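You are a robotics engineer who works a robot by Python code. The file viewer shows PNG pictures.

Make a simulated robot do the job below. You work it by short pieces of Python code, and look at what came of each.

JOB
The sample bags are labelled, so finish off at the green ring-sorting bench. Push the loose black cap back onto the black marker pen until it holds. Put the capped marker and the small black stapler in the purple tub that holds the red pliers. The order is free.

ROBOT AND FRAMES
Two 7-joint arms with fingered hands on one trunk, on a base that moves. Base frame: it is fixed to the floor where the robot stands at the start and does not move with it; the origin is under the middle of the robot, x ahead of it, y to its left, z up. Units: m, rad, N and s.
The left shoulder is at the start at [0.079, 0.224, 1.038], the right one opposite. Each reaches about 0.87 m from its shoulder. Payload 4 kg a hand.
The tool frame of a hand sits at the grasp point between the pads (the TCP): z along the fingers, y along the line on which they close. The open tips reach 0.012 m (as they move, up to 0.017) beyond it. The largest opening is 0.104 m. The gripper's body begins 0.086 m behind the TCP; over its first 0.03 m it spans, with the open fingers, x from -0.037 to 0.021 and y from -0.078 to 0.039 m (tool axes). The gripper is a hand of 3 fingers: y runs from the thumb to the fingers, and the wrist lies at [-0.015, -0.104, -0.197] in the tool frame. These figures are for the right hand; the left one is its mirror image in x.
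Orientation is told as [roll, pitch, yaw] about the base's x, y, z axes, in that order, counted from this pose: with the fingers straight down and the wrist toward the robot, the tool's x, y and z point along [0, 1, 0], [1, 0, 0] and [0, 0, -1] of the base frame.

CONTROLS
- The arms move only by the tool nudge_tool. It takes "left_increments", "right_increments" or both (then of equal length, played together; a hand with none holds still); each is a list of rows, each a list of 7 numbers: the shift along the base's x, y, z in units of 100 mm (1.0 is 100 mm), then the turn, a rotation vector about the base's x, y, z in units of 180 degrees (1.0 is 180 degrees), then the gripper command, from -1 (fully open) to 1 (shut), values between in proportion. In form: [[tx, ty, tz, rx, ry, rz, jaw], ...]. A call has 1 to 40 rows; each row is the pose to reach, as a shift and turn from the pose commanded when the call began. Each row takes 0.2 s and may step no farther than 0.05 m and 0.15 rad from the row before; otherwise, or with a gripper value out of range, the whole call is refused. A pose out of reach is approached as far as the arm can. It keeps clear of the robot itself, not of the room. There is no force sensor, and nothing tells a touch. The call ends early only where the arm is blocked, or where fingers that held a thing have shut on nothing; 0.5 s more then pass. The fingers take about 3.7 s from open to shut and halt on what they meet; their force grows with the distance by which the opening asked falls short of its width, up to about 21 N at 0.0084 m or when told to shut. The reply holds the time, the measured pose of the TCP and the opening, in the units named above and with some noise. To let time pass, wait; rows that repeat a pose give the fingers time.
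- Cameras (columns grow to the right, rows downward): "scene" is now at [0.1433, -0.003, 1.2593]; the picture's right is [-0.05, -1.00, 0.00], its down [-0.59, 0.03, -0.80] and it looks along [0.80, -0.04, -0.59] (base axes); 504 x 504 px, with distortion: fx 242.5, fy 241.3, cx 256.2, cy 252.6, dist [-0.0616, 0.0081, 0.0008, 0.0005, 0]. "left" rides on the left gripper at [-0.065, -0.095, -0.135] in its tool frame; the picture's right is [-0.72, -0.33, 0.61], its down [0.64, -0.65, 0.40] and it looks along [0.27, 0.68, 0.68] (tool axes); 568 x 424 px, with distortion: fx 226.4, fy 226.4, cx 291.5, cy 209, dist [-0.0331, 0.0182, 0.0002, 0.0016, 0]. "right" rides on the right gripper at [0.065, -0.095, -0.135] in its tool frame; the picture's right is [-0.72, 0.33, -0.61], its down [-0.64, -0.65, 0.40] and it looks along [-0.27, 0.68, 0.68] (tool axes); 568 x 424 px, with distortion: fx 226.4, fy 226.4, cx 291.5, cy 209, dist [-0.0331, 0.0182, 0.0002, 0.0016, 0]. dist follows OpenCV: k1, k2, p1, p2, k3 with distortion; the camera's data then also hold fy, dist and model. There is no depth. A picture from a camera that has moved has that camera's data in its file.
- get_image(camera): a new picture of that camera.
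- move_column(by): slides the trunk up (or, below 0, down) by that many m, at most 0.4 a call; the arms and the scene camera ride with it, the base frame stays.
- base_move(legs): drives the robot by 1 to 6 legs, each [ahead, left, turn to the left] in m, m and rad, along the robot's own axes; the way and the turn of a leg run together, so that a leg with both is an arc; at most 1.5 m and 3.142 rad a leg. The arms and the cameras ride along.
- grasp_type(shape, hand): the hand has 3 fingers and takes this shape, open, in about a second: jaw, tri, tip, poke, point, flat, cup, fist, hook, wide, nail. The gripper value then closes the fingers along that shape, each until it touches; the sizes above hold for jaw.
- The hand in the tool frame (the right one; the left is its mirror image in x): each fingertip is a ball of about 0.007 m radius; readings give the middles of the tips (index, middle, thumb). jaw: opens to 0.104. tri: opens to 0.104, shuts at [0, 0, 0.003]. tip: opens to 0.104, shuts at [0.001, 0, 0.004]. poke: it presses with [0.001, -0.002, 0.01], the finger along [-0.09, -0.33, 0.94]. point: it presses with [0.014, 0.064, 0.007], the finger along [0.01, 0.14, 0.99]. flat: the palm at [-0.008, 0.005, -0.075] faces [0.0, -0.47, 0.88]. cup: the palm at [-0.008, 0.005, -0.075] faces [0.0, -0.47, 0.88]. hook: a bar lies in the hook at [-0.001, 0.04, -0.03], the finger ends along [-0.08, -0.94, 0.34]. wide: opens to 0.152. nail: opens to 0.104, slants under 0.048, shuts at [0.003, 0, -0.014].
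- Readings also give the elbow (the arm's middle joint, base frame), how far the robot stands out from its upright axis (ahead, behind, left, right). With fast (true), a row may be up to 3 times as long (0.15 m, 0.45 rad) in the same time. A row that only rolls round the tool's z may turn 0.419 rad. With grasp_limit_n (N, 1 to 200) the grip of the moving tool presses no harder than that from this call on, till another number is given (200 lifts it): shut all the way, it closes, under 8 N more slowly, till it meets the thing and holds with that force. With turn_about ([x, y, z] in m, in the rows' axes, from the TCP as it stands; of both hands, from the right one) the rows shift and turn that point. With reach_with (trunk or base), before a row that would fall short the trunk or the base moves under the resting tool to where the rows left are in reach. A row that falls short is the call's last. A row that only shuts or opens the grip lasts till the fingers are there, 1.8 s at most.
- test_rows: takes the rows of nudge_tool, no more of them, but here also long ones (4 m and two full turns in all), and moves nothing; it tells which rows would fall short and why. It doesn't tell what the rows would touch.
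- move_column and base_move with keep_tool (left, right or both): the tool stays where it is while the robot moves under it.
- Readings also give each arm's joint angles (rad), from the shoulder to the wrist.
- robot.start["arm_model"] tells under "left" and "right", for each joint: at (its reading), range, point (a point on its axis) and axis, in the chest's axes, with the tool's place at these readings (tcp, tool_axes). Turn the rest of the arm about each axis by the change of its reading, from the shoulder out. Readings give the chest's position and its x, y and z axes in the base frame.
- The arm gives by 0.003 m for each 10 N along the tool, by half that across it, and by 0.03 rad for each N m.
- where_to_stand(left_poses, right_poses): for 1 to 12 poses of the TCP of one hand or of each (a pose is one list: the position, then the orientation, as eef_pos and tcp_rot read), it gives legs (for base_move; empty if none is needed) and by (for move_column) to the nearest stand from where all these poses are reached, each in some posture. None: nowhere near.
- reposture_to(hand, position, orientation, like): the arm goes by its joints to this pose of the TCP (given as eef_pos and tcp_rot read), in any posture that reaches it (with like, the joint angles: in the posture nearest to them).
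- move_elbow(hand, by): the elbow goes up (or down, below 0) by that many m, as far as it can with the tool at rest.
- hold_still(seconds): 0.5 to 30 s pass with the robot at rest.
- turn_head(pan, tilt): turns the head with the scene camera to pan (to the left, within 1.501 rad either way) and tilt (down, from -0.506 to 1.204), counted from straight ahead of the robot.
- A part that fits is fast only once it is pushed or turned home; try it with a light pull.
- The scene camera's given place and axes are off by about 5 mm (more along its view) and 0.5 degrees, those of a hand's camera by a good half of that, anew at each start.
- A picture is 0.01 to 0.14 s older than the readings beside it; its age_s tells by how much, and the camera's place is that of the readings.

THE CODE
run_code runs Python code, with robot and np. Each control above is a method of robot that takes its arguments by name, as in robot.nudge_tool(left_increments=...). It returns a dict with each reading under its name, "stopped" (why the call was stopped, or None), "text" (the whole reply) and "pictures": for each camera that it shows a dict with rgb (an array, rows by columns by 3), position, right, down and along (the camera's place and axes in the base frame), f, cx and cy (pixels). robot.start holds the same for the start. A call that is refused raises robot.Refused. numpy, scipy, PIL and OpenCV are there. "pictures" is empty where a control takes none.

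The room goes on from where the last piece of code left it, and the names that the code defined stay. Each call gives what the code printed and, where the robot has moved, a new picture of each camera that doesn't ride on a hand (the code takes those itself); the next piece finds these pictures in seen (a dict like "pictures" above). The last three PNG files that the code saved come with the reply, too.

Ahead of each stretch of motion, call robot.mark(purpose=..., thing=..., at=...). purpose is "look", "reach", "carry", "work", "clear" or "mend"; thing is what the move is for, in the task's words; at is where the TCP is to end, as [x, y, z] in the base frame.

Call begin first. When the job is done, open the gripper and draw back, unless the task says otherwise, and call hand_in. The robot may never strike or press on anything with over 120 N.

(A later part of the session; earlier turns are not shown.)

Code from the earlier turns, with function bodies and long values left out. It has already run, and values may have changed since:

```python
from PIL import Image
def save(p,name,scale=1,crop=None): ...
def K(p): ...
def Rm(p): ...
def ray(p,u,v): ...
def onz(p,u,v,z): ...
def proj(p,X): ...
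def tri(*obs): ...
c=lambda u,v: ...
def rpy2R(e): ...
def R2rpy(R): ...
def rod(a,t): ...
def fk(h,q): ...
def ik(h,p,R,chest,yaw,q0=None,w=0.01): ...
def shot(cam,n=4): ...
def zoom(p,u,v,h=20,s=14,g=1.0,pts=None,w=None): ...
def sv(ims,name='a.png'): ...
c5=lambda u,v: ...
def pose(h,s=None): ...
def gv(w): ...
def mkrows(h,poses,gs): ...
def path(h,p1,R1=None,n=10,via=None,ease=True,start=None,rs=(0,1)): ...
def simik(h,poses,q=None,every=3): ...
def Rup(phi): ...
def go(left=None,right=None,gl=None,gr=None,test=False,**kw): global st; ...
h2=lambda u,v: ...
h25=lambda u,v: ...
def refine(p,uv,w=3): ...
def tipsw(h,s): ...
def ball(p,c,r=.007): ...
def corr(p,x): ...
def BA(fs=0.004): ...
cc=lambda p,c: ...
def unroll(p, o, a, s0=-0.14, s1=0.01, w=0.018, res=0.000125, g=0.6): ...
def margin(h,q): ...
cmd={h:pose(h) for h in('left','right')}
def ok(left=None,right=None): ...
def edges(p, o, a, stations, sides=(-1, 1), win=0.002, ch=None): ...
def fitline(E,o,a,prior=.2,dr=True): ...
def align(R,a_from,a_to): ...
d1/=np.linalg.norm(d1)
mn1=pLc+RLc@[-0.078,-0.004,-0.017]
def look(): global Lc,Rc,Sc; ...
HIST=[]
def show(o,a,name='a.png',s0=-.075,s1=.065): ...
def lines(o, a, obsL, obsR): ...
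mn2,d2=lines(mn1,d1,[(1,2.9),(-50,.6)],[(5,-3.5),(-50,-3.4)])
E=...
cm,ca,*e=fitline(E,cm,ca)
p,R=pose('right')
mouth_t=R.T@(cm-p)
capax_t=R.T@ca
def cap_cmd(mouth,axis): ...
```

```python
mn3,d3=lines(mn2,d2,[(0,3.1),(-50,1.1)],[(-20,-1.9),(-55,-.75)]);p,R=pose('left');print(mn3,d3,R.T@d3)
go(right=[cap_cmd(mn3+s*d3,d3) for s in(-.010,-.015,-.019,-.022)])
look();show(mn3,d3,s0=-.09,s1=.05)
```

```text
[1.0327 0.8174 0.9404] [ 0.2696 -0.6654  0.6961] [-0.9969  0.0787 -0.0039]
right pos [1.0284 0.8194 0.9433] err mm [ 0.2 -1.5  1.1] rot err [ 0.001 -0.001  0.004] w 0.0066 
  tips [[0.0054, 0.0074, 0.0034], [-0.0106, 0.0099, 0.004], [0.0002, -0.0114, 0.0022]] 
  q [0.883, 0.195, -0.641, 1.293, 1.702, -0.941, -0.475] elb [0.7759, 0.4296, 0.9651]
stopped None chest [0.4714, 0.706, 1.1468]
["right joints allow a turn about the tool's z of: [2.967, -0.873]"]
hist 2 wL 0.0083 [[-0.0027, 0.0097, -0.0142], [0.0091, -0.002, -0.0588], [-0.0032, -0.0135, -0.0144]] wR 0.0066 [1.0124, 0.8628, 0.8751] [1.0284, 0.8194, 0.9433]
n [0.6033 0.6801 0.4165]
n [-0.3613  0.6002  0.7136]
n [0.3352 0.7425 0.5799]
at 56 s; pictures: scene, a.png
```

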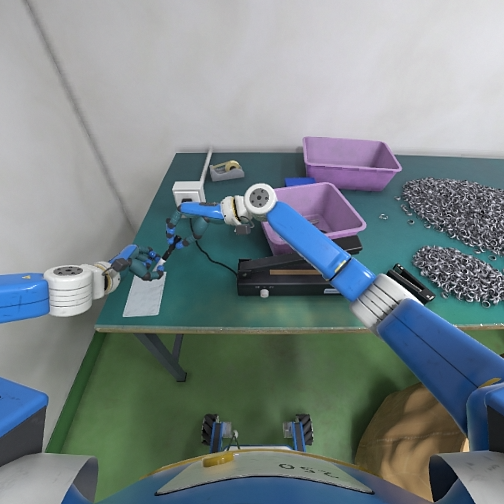

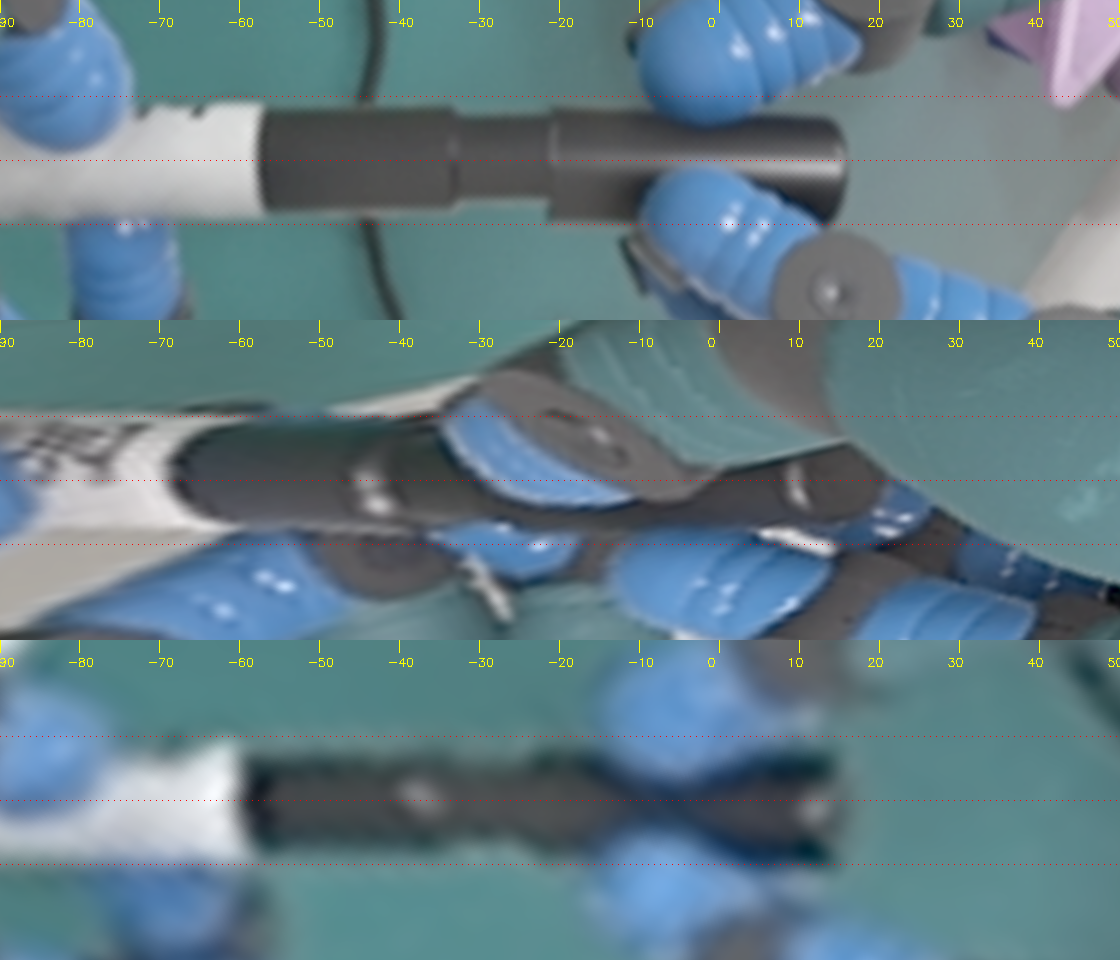

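```python
Image.fromarray(np.vstack([unroll(HIST[i][0],mn3,d3,-.1,.04,.02)[0] for i in(1,2)]+[unroll(HIST[i][2],mn3,d3,-.1,.04,.014)[0] for i in(1,2)])).save('a.png')
sv([zoom(HIST[i][1],262,266,32,7,.55,w=48) for i in(1,2)],'b.png')
sv([zoom(Lc,360,185,36,11,.5,w=55)],'c.png')
```

```text
at 56 s; pictures: a.png, b.png, c.png
```

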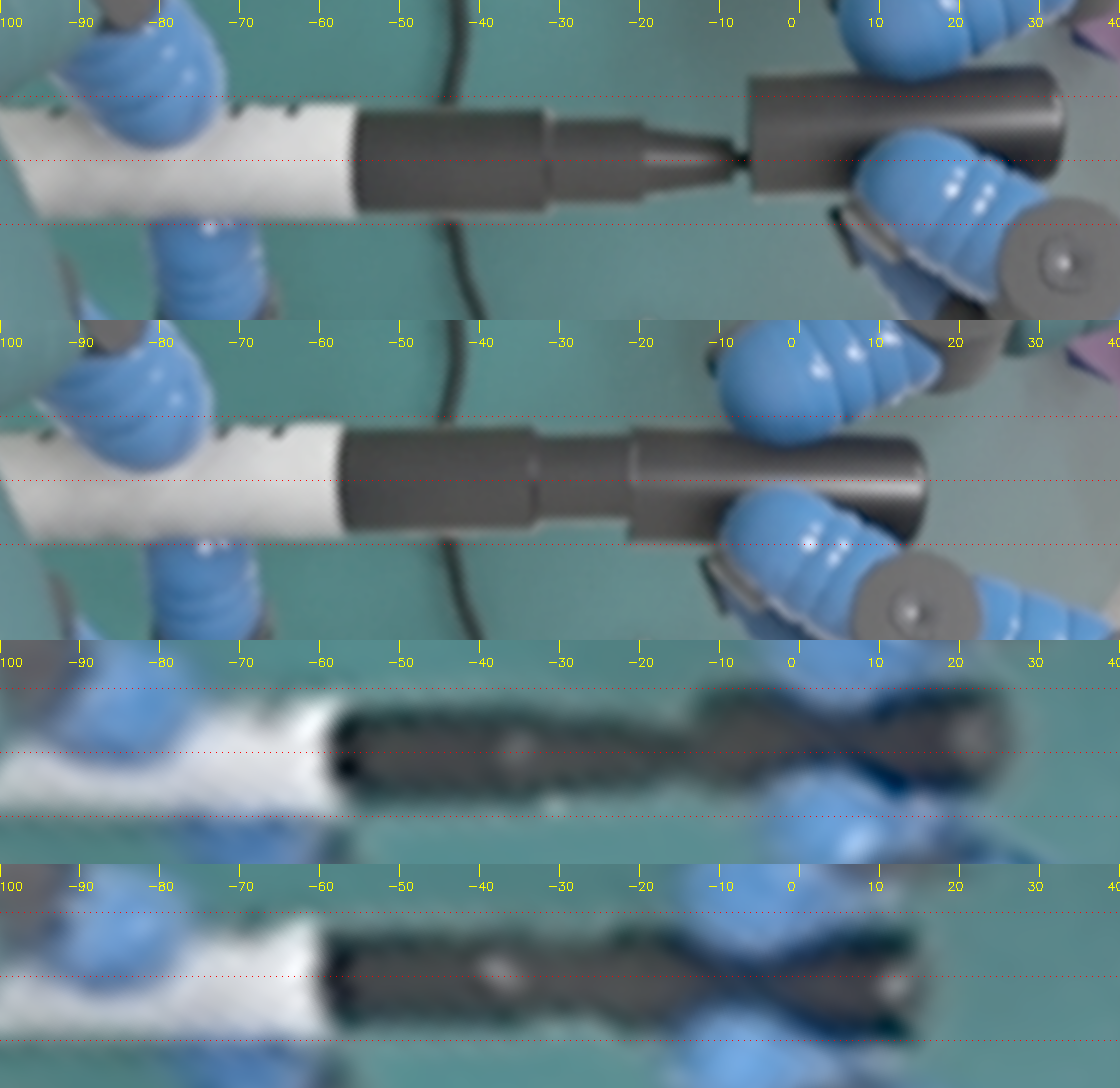

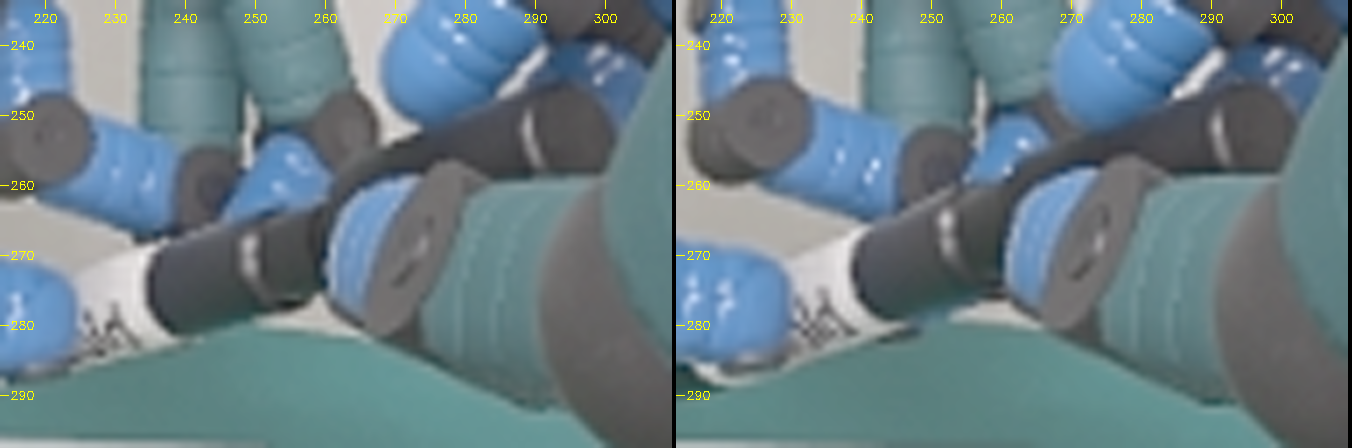

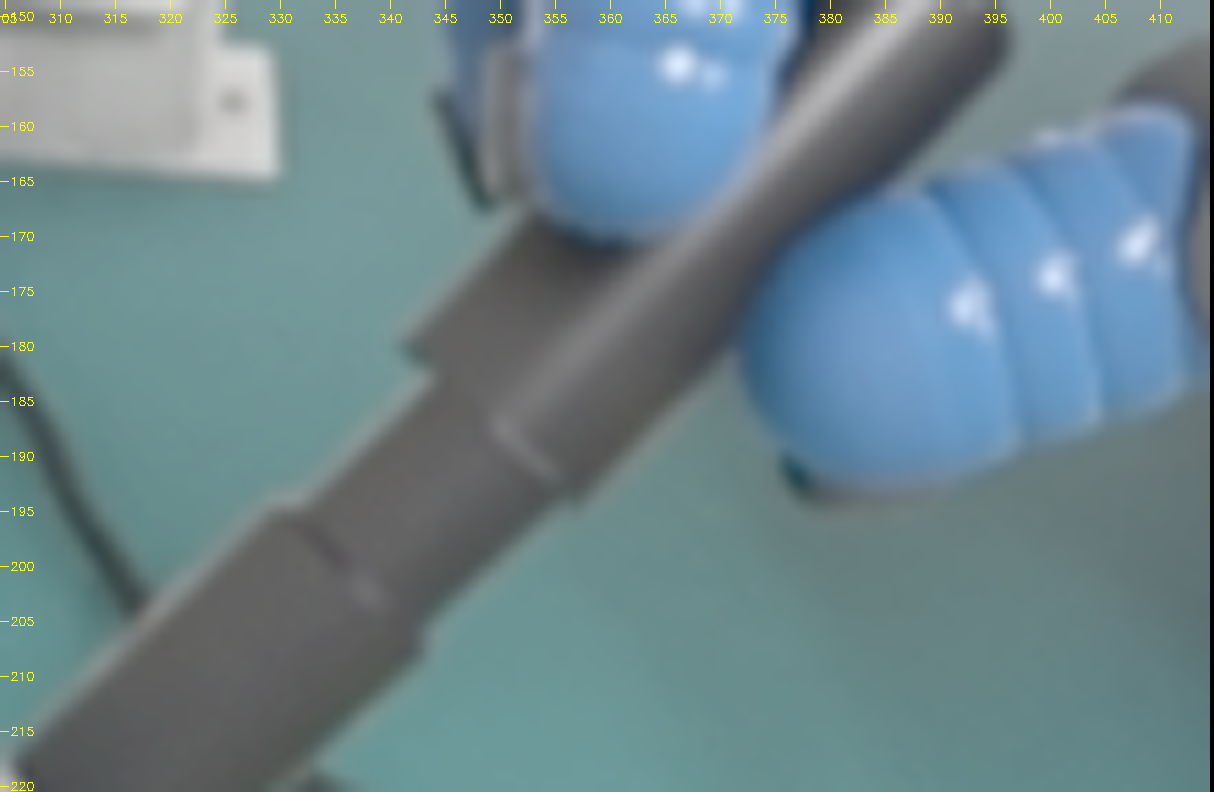

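```python
def basis(o,a):
    nL=np.cross(a,o-Lc['position']);nL/=np.linalg.norm(nL);nR=np.cross(a,o-Rc['position']);nR/=np.linalg.norm(nR)
    return np.linalg.inv(np.array([a,nL,nR])).T   # rows: pure steps along axis, in left picture, in right picture
def rel(base,Bs,ds,dl=0,dr=0,sl=0,sr=0):
    p,R=base;m=p+R@mouth_t;a=R@capax_t;a2=a+sl*Bs[1]+sr*Bs[2];a2/=np.linalg.norm(a2);R2=align(R,a,a2)
    return m+1e-3*(ds*Bs[0]+dl*Bs[1]+dr*Bs[2])-R2@mouth_t,R2
Bs=basis(mn3,d3);b0=cmd['right']
go(right=[rel(b0,Bs,2.5,-.3),rel(b0,Bs,2.8,-1.3,0,-.02,.005),rel(b0,Bs,2.3,-2.0,0,-.03,.01),rel(b0,Bs,0.8,-2.2,0,-.04,.015),rel(b0,Bs,-1.0,-2.2,0,-.05,.015)])
look();show(mn3,d3,s0=-.09,s1=.05)
```

```text
right pos [1.0264 0.8192 0.9415] err mm [ 2.  -1.   0.2] rot err [-0.001  0.001  0.001] w 0.0086 
  tips [[0.0056, 0.0073, 0.0031], [-0.0106, 0.0099, 0.004], [0.0006, -0.0125, 0.0017]] 
  q [0.84, 0.22, -0.656, 1.384, 1.635, -0.867, -0.433] elb [0.7628, 0.4195, 0.9523]
stopped None chest [0.4714, 0.7059, 1.1468]
["right joints allow a turn about the tool's z of: [3.142, -1.047]"]
hist 3 wL 0.0082 [[-0.0027, 0.0097, -0.0142], [0.0091, -0.002, -0.0588], [-0.0032, -0.0135, -0.0144]] wR 0.0086 [1.0138, 0.8636, 0.8745] [1.0264, 0.8192, 0.9415]
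n [0.6033 0.6801 0.4165]
n [-0.3405  0.6103  0.7153]
n [0.335  0.7425 0.58  ]
at 57 s; pictures: scene, a.png
```

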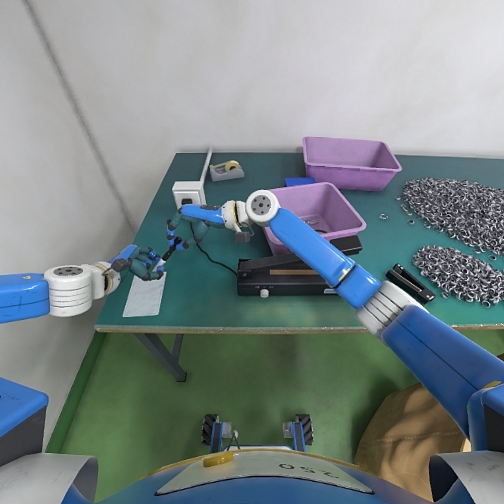

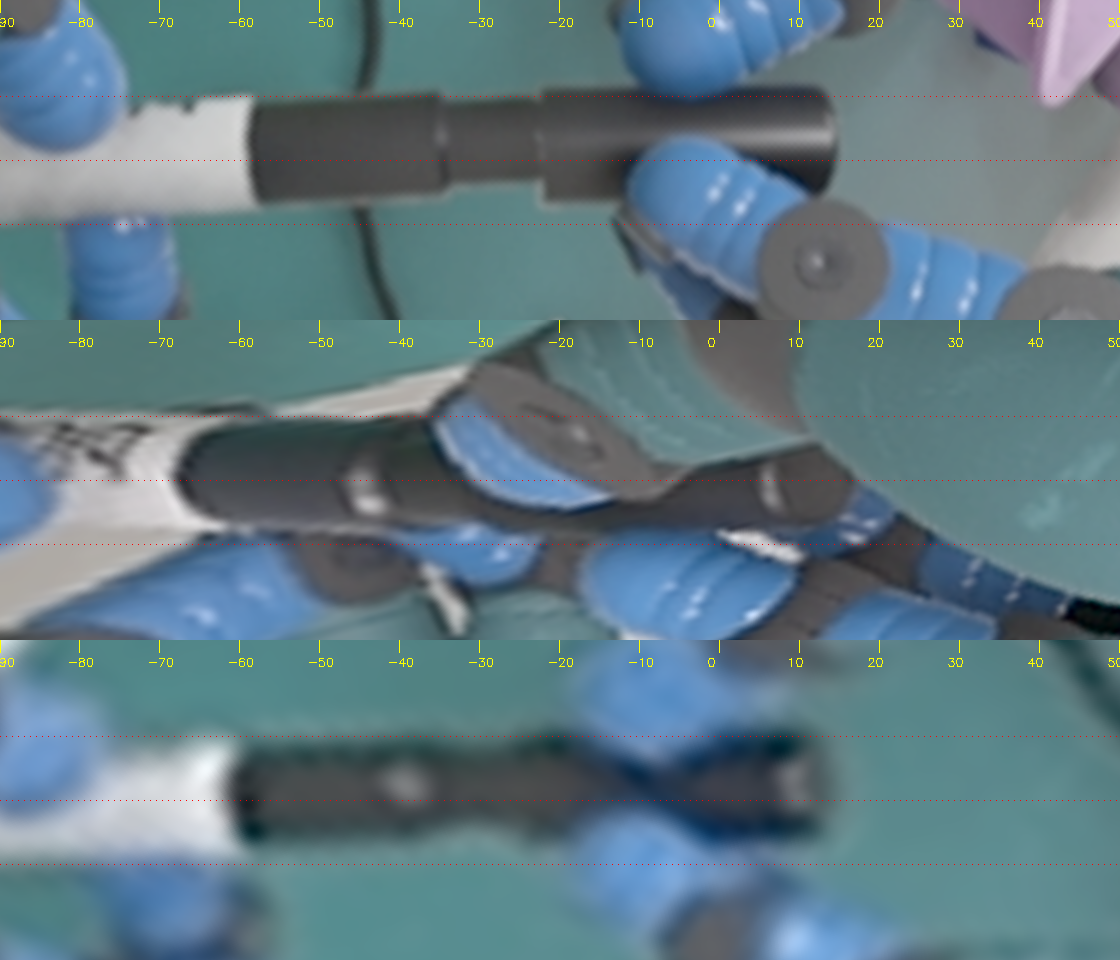

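```python
b0=cmd['right']
go(right=[rel(b0,Bs,2.5),rel(b0,Bs,5.0,0)])
look();show(mn3,d3,s0=-.09,s1=.05)
```

```text
right pos [1.0267 0.8175 0.9447] err mm [ 0.9  0.6 -0.1] rot err [-0.002  0.001  0.001] w 0.0073 
  tips [[0.0057, 0.008, 0.0036], [-0.0106, 0.0099, 0.004], [0.0001, -0.0128, 0.0028]] 
  q [0.843, 0.223, -0.651, 1.386, 1.639, -0.873, -0.431] elb [0.7681, 0.4199, 0.9569]
stopped None chest [0.4714, 0.7059, 1.1468]
["right joints allow a turn about the tool's z of: [3.142, -1.047]"]
hist 4 wL 0.0082 [[-0.0027, 0.0097, -0.0142], [0.0091, -0.002, -0.0588], [-0.0032, -0.0135, -0.0144]] wR 0.0073 [1.0136, 0.8633, 0.8753] [1.0267, 0.8175, 0.9447]
n [0.6012 0.681  0.4181]
n [-0.3402  0.6104  0.7153]
n [0.335  0.7425 0.58  ]
at 58 s; pictures: scene, a.png
```

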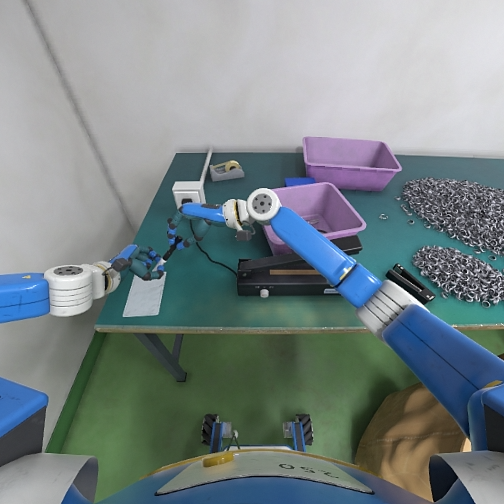

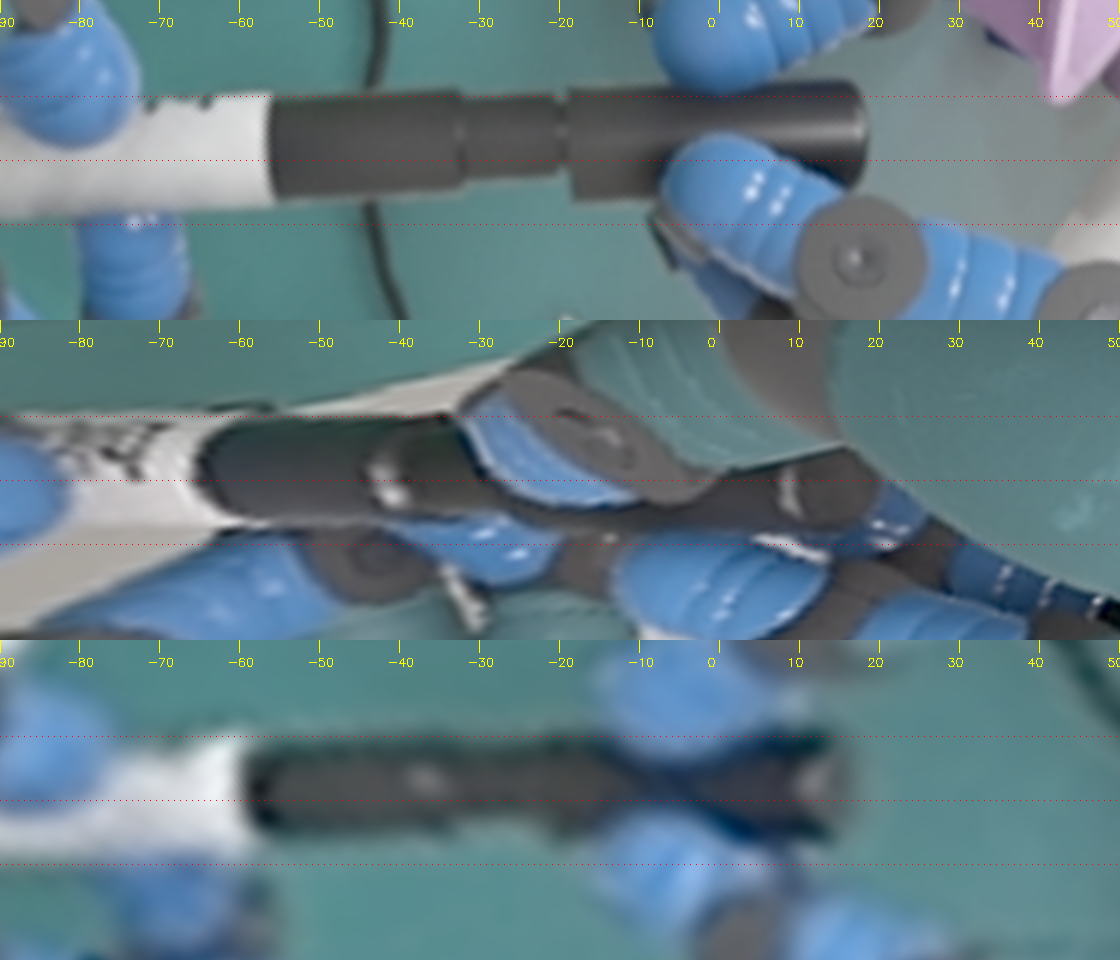

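```python
def prof(p,o,a,ss,t0,win=1.3):
    sd=1 if t0>0 else -1
    return np.array([e[5]*1e3 for e in edges(p,o,a,[(s*1e-3,abs(t0)*1e-3) for s in ss],sides=(sd,),win=win*1e-3)]).round(2)
print('L barrel',prof(Lc,mn3,d3,[-53,-48,-38,-35],-8.5),prof(Lc,mn3,d3,[-53,-48,-38,-35],4.2))
print('L neck',prof(Lc,mn3,d3,[-29,-26,-23],-7.9),prof(Lc,mn3,d3,[-29,-26,-23],2.2))
print('L cap',prof(Lc,mn3,d3,[-16,-14,-12,10,13],-9.3),prof(Lc,mn3,d3,[-16,-14,-12],5))
print('R barrel',prof(Rc,mn3,d3,[-54,-50,-46,-42],-7.5),prof(Rc,mn3,d3,[-54,-50,-46,-42,-38],4.8))
print('R neck',prof(Rc,mn3,d3,[-34,-32,-30,-28],4))
print('R cap',prof(Rc,mn3,d3,[-14,-8,-4,0,4,8],6.5))
sv([zoom(Rc,262,266,32,13,.55,w=48)],'b.png')
```

```text
L barrel [-7.85 -8.2  -8.7  -8.95] [4.7  4.45 3.85 3.85]
L neck [-7.95 -8.2  -8.3 ] [2.35 2.15 2.15]
L cap [ -9.    -9.1   -9.1   -9.95 -10.05] [5.15 5.05 4.95]
R barrel [-8.  -8.1 -8.2 -8.2] [5.65 5.6  5.55 4.8  5.35]
R neck [4.45 3.4  3.75 4.15]
R cap [6.65 6.8  6.5  6.25 6.75 7.1 ]
at 58 s; pictures: b.png
```

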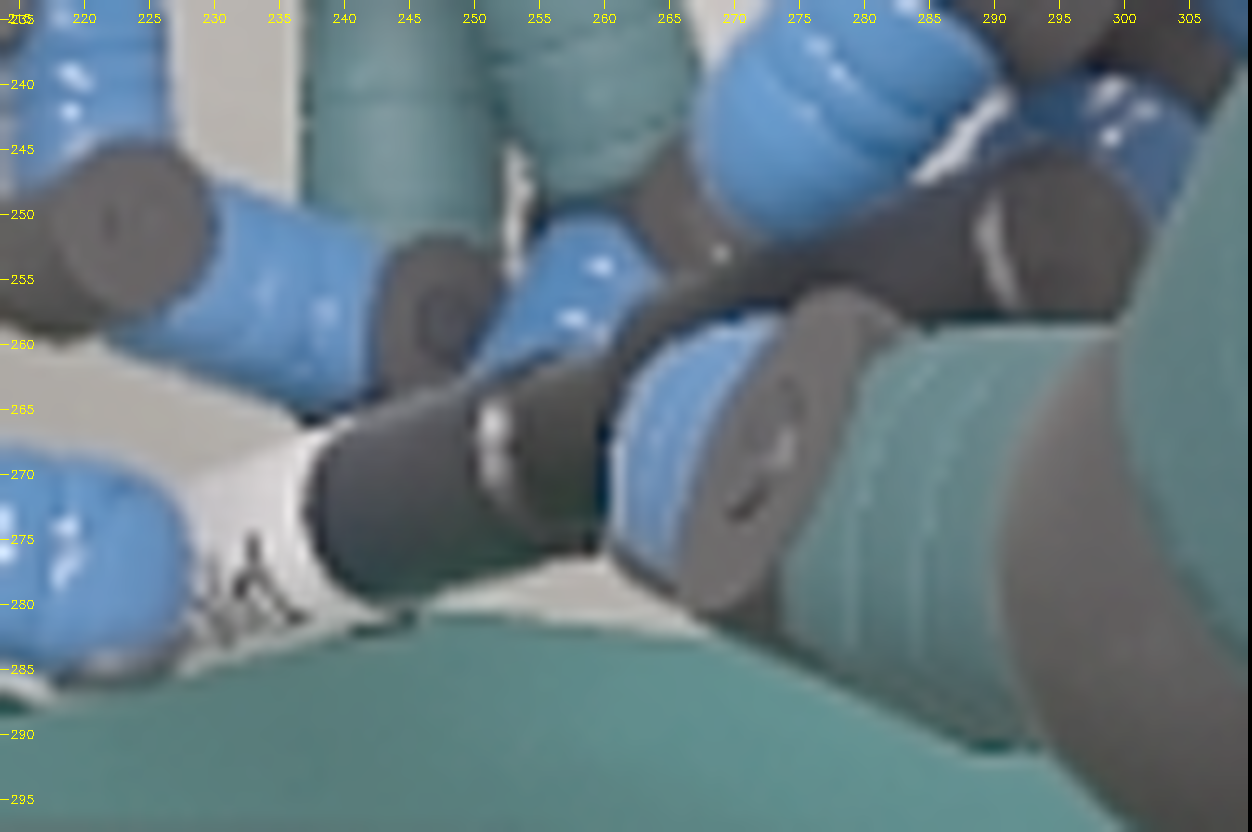

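```python
b0=cmd['right']
go(right=[rel(b0,Bs,0.3,-1.4,-1.2,-.012,.008),rel(b0,Bs,0,-1.4,-1.2,-.012,.008),rel(b0,Bs,-2,-1.4,-1.2,-.012,.008),rel(b0,Bs,-4,-1.3,-1.2,-.012,.008)])
look();show(mn3,d3,s0=-.09,s1=.05)
```

```text
right pos [1.0239 0.8181 0.9402] err mm [-0.1 -0.4 -0.9] rot err [-0.002  0.003  0.002] w 0.0073 
  tips [[0.0057, 0.008, 0.0036], [-0.0106, 0.0099, 0.004], [0.0001, -0.0128, 0.0028]] 
  q [0.84, 0.239, -0.675, 1.408, 1.632, -0.838, -0.419] elb [0.7668, 0.4132, 0.9551]
stopped None chest [0.4706, 0.7066, 1.1451]
["right joints allow a turn about the tool's z of: [3.142, -1.222]"]
hist 5 wL 0.0082 [[-0.0027, 0.0097, -0.0142], [0.0091, -0.002, -0.0588], [-0.0016, -0.0127, -0.0148]] wR 0.0073 [1.0132, 0.8652, 0.8745] [1.0239, 0.8181, 0.9402]
n [0.601  0.6811 0.4183]
n [-0.3501  0.6057  0.7146]
n [0.3344 0.7426 0.5803]
at 60 s; pictures: scene, a.png
```

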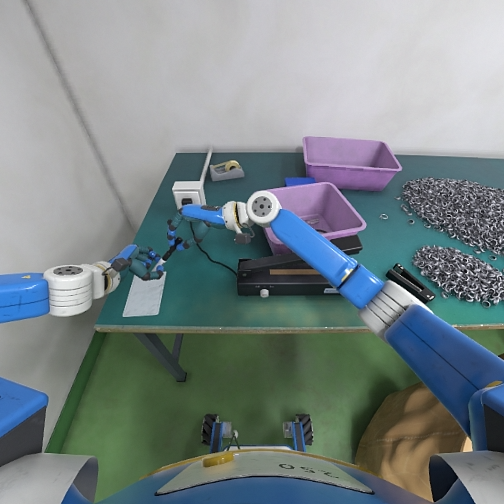

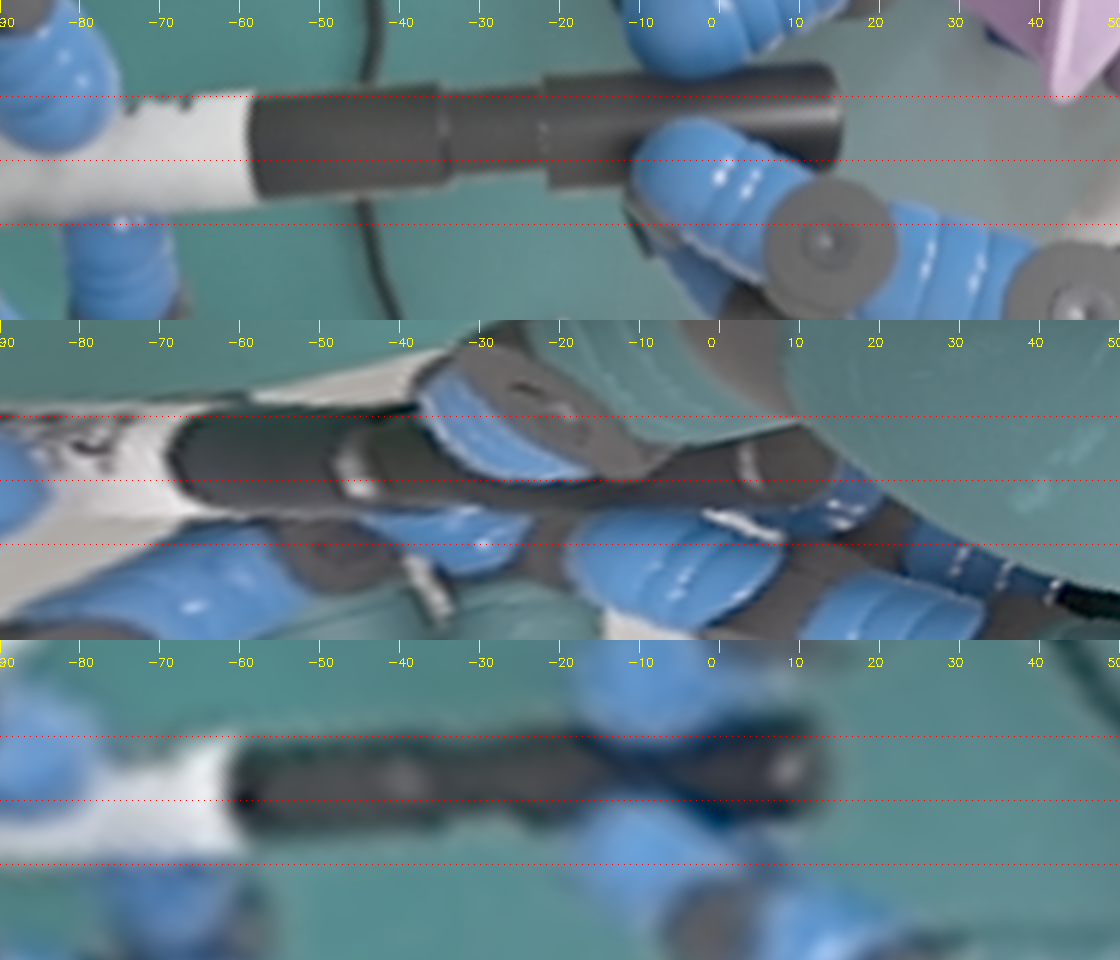

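```python
def cmpL(idx,name='a.png',s0=-.1,s1=.03):
    ims=[]
    for i in idx:
        p=dict(HIST[1][0]);p['rgb']=HIST[i][0]['rgb'];ims.append(unroll(p,mn2,d2,s0,s1,.014,res=.0001)[0])
    Image.fromarray(np.vstack(ims)).save(name)
cmpL([1,2,3,4,5])
for h in HIST:
    s=h[3];pl,Rl=pose('left',s);pr,Rr=pose('right',s);print((Rl.T@(pr+Rr@mouth_t-pl)*1e3).round(1),Rl.T@Rr@capax_t)
```

```text
[-93.8  -1.9 -16.5] [-0.9999 -0.0071  0.0126]
[-74.2   0.9 -14.3] [-0.9995  0.0053 -0.0322]
[-61.2   4.9 -12.6] [-0.9968  0.0802 -0.0025]
[-60.6   2.7 -11.6] [-0.9999  0.0124 -0.0067]
[-63.3   2.8 -12.3] [-0.9999  0.0129 -0.008 ]
[-61.3   0.3  -9.1] [-0.9999 -0.0056 -0.0117]
at 60 s; pictures: a.png
```

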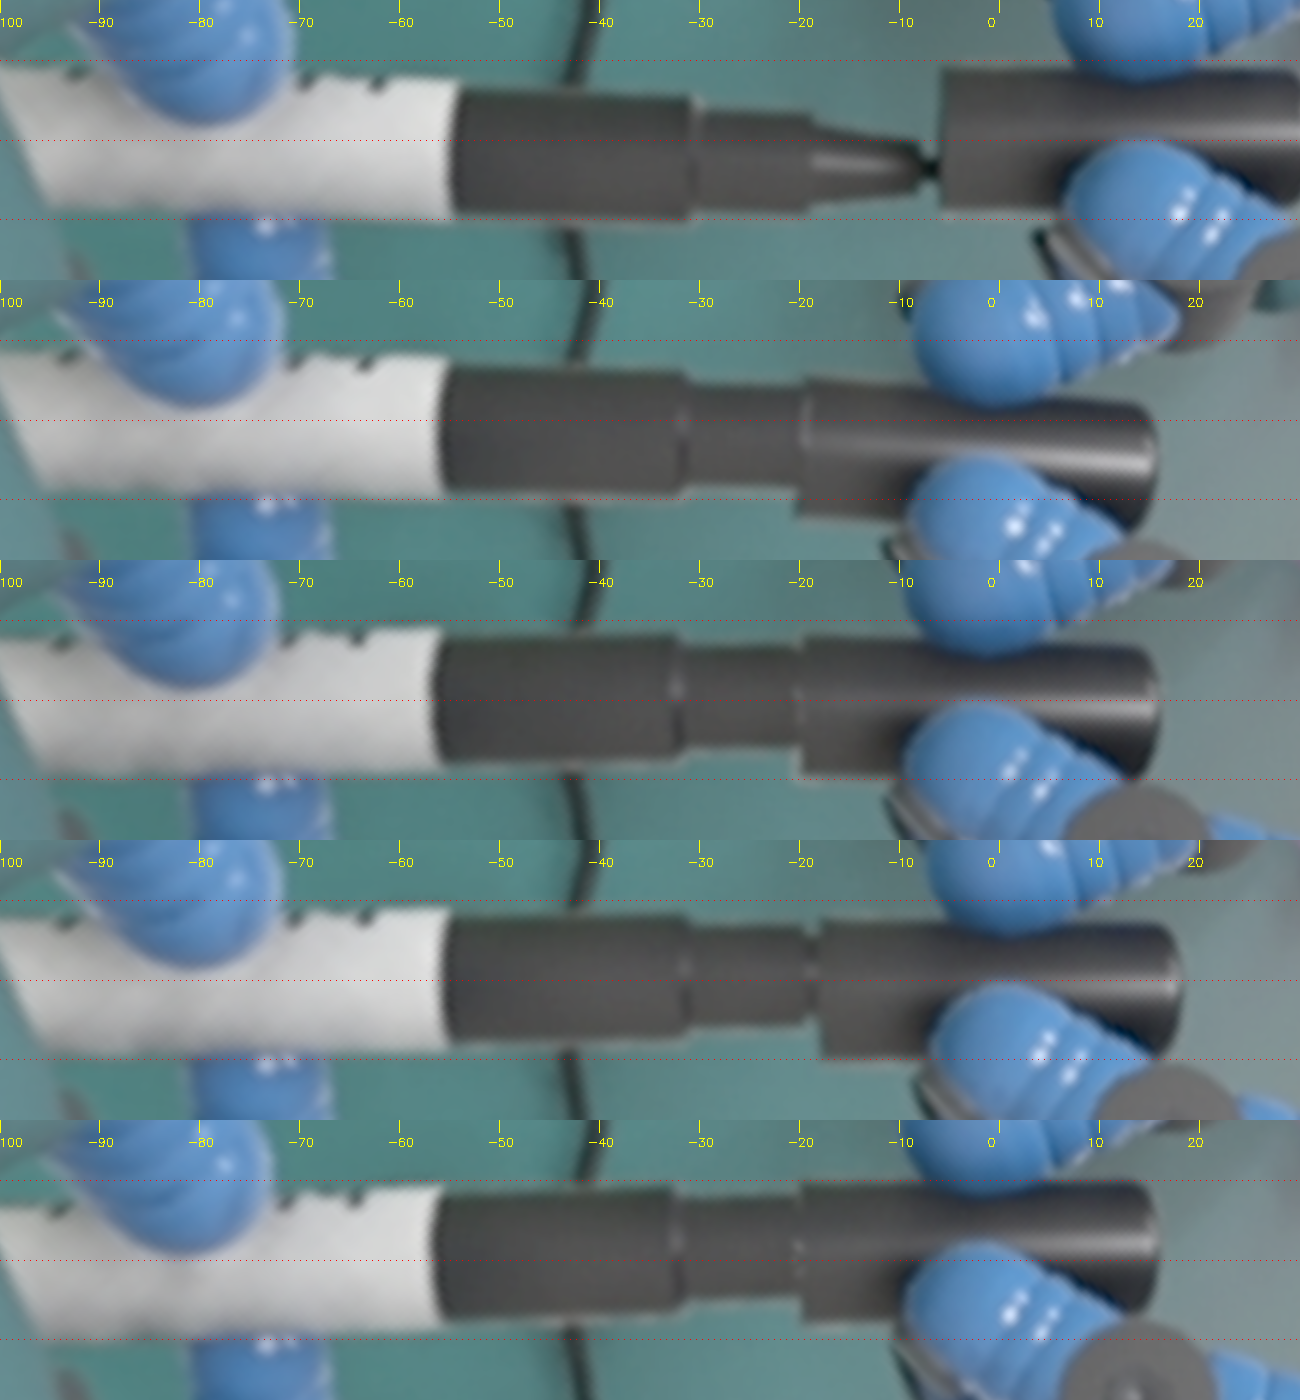

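```python
print('L barrel',prof(Lc,mn3,d3,[-55,-50,-40,-37],-9),prof(Lc,mn3,d3,[-55,-50,-40,-37],3.8))
print('L neck',prof(Lc,mn3,d3,[-31,-28,-25],-8.7),prof(Lc,mn3,d3,[-31,-28,-25],1.6))
print('L cap',prof(Lc,mn3,d3,[-19,-16,-13,7,10],-11.2),prof(Lc,mn3,d3,[-19,-16,-14],3.3))
mn4,d4=lines(mn3,d3,[(0,-5.6),(-50,-2.0)],[(-20,-2.9),(-55,-2.5)])
Image.fromarray(np.vstack([unroll(HIST[i][1],mn4,d4,-.075,.025,.014,res=.00008,g=.5)[0] for i in(4,5)])).save('a.png')
sv([zoom(Rc,262,266,32,13,.55,w=48)],'b.png')
```

```text
L barrel [-8.25 -8.55 -9.35 -9.65] [4.6  4.25 3.5  3.3 ]
L neck [-8.75 -9.1  -9.3 ] [1.75 1.5  1.35]
L cap [-10.75 -10.95 -11.   -12.   -12.05] [3.65 3.4  3.35]
at 60 s; pictures: a.png, b.png
```

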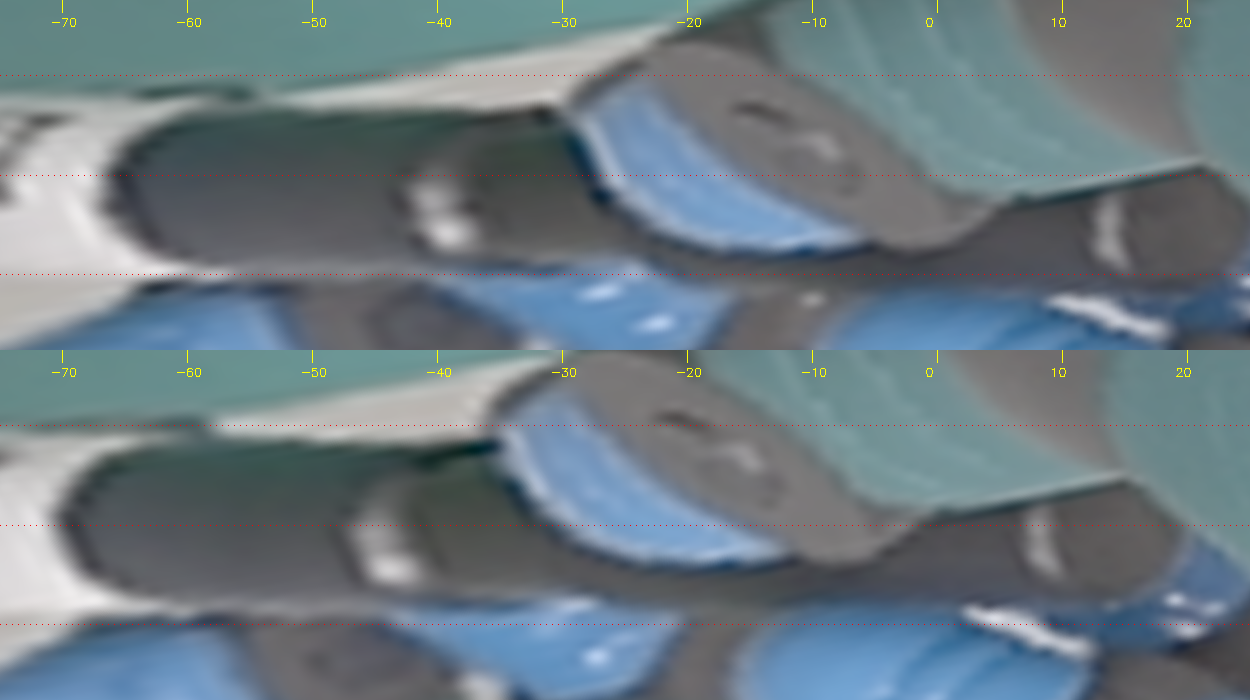

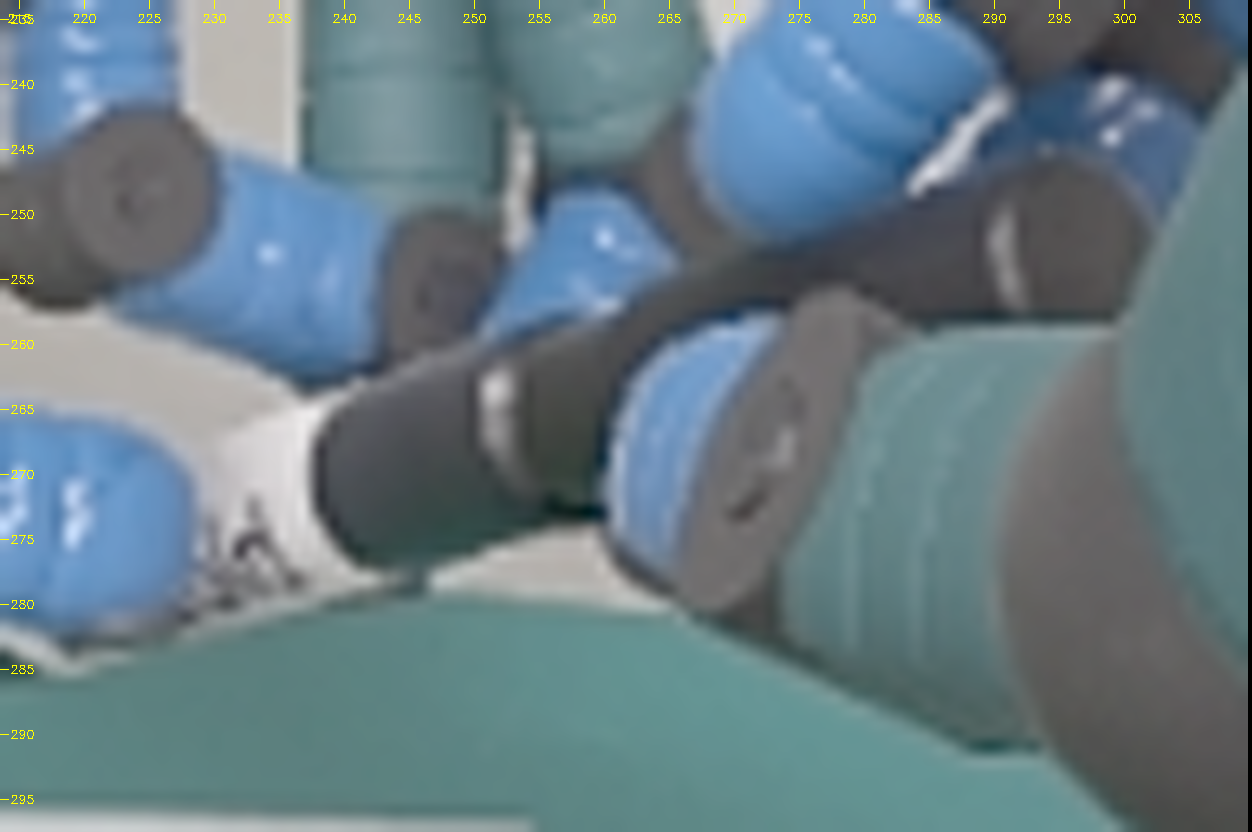

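```python
b0=cmd['right']
wig=[.8,1.6,.8,-.1,.7,1.7,.8,-.2,.6,.7]
P=[rel(b0,Bs,-.05*(i+1),0.5*w-.1*(i+1),w,min(.16,.025*(i+1)),0) for i,w in enumerate(wig)]
if ok(right=P):
    go(right=P);look();show(mn4,d4,s0=-.09,s1=.05)
```

```text
right pos [1.0256 0.8189 0.9418] err mm [-0.2 -1.2  0.2] rot err [ 0.004 -0.002 -0.001] w 0.0073 
  tips [[0.0057, 0.008, 0.0036], [-0.0106, 0.0099, 0.004], [0.0001, -0.0128, 0.0028]] 
  q [0.951, 0.192, -0.665, 1.218, 1.747, -1.021, -0.468] elb [0.7904, 0.4328, 0.9819]
stopped None chest [0.4708, 0.7066, 1.1451]
["right joints allow a turn about the tool's z of: [2.618, -0.698]"]
hist 6 wL 0.0082 [[-0.0027, 0.0097, -0.0142], [0.0091, -0.002, -0.0588], [-0.0016, -0.0127, -0.0148]] wR 0.0073 [1.013, 0.8634, 0.8747] [1.0256, 0.8189, 0.9418]
n [0.637  0.6238 0.4528]
n [-0.2801  0.6261  0.7277]
n [0.3837 0.6981 0.6045]
at 62 s; pictures: scene, a.png
```

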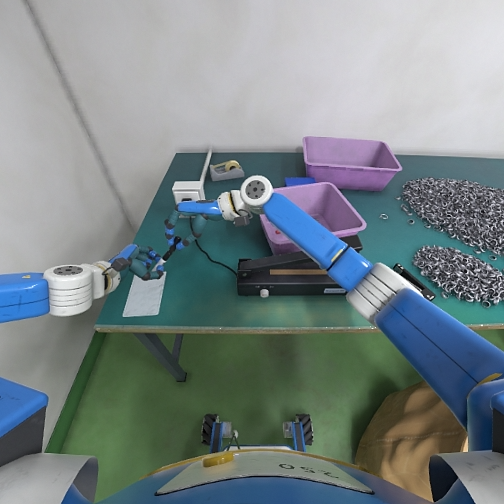

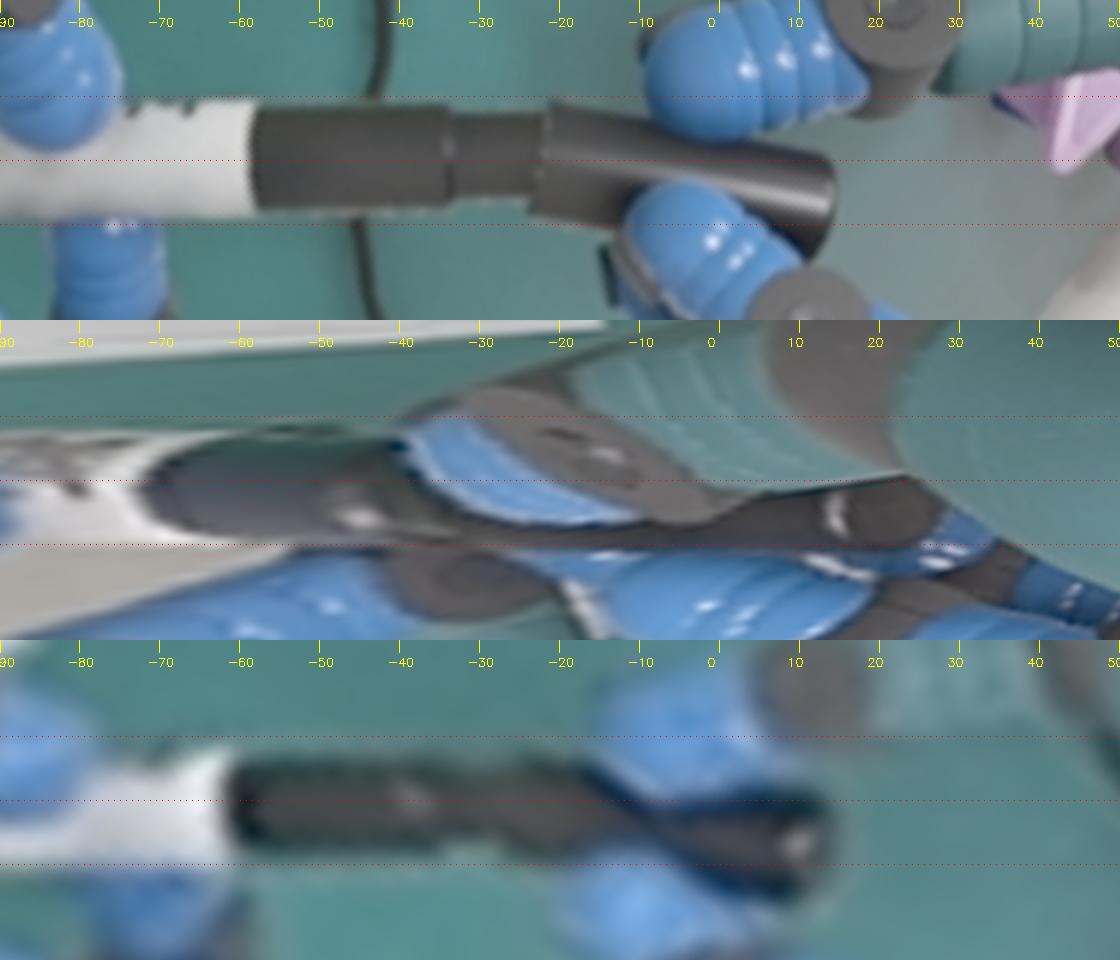

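```python
Bs=basis(mn4,d4);b0=cmd['right']
go(right=[rel(b0,Bs,-.3,-.9,-.3,.01),rel(b0,Bs,-1,-1.6,-.5,.01),rel(b0,Bs,-2,-1.9,-.5,0),rel(b0,Bs,-3,-2,-.5,-.01)]);look();show(mn4,d4,s0=-.09,s1=.05);cmpL([4,5,6,7],'b.png')
```

```text
right pos [1.0229 0.8205 0.939 ] err mm [-0.3 -0.6 -0.1] rot err [-0.002  0.005  0.005] w 0.0073 
  tips [[0.0057, 0.008, 0.0036], [-0.0106, 0.0099, 0.004], [0.0001, -0.0128, 0.0028]] 
  q [0.941, 0.192, -0.668, 1.23, 1.74, -1.012, -0.464] elb [0.787, 0.4345, 0.9787]
stopped None chest [0.4707, 0.7065, 1.1451]
["right joints allow a turn about the tool's z of: [2.793, -0.698]"]
hist 7 wL 0.0079 [[-0.0027, 0.0097, -0.0142], [0.0091, -0.002, -0.0588], [-0.0016, -0.0127, -0.0148]] wR 0.0073 [1.0129, 0.8635, 0.8748] [1.0229, 0.8205, 0.939]
n [0.6364 0.6241 0.4533]
n [-0.2892  0.6228  0.7269]
n [0.3836 0.6981 0.6046]
at 63 s; pictures: scene, a.png, b.png
```

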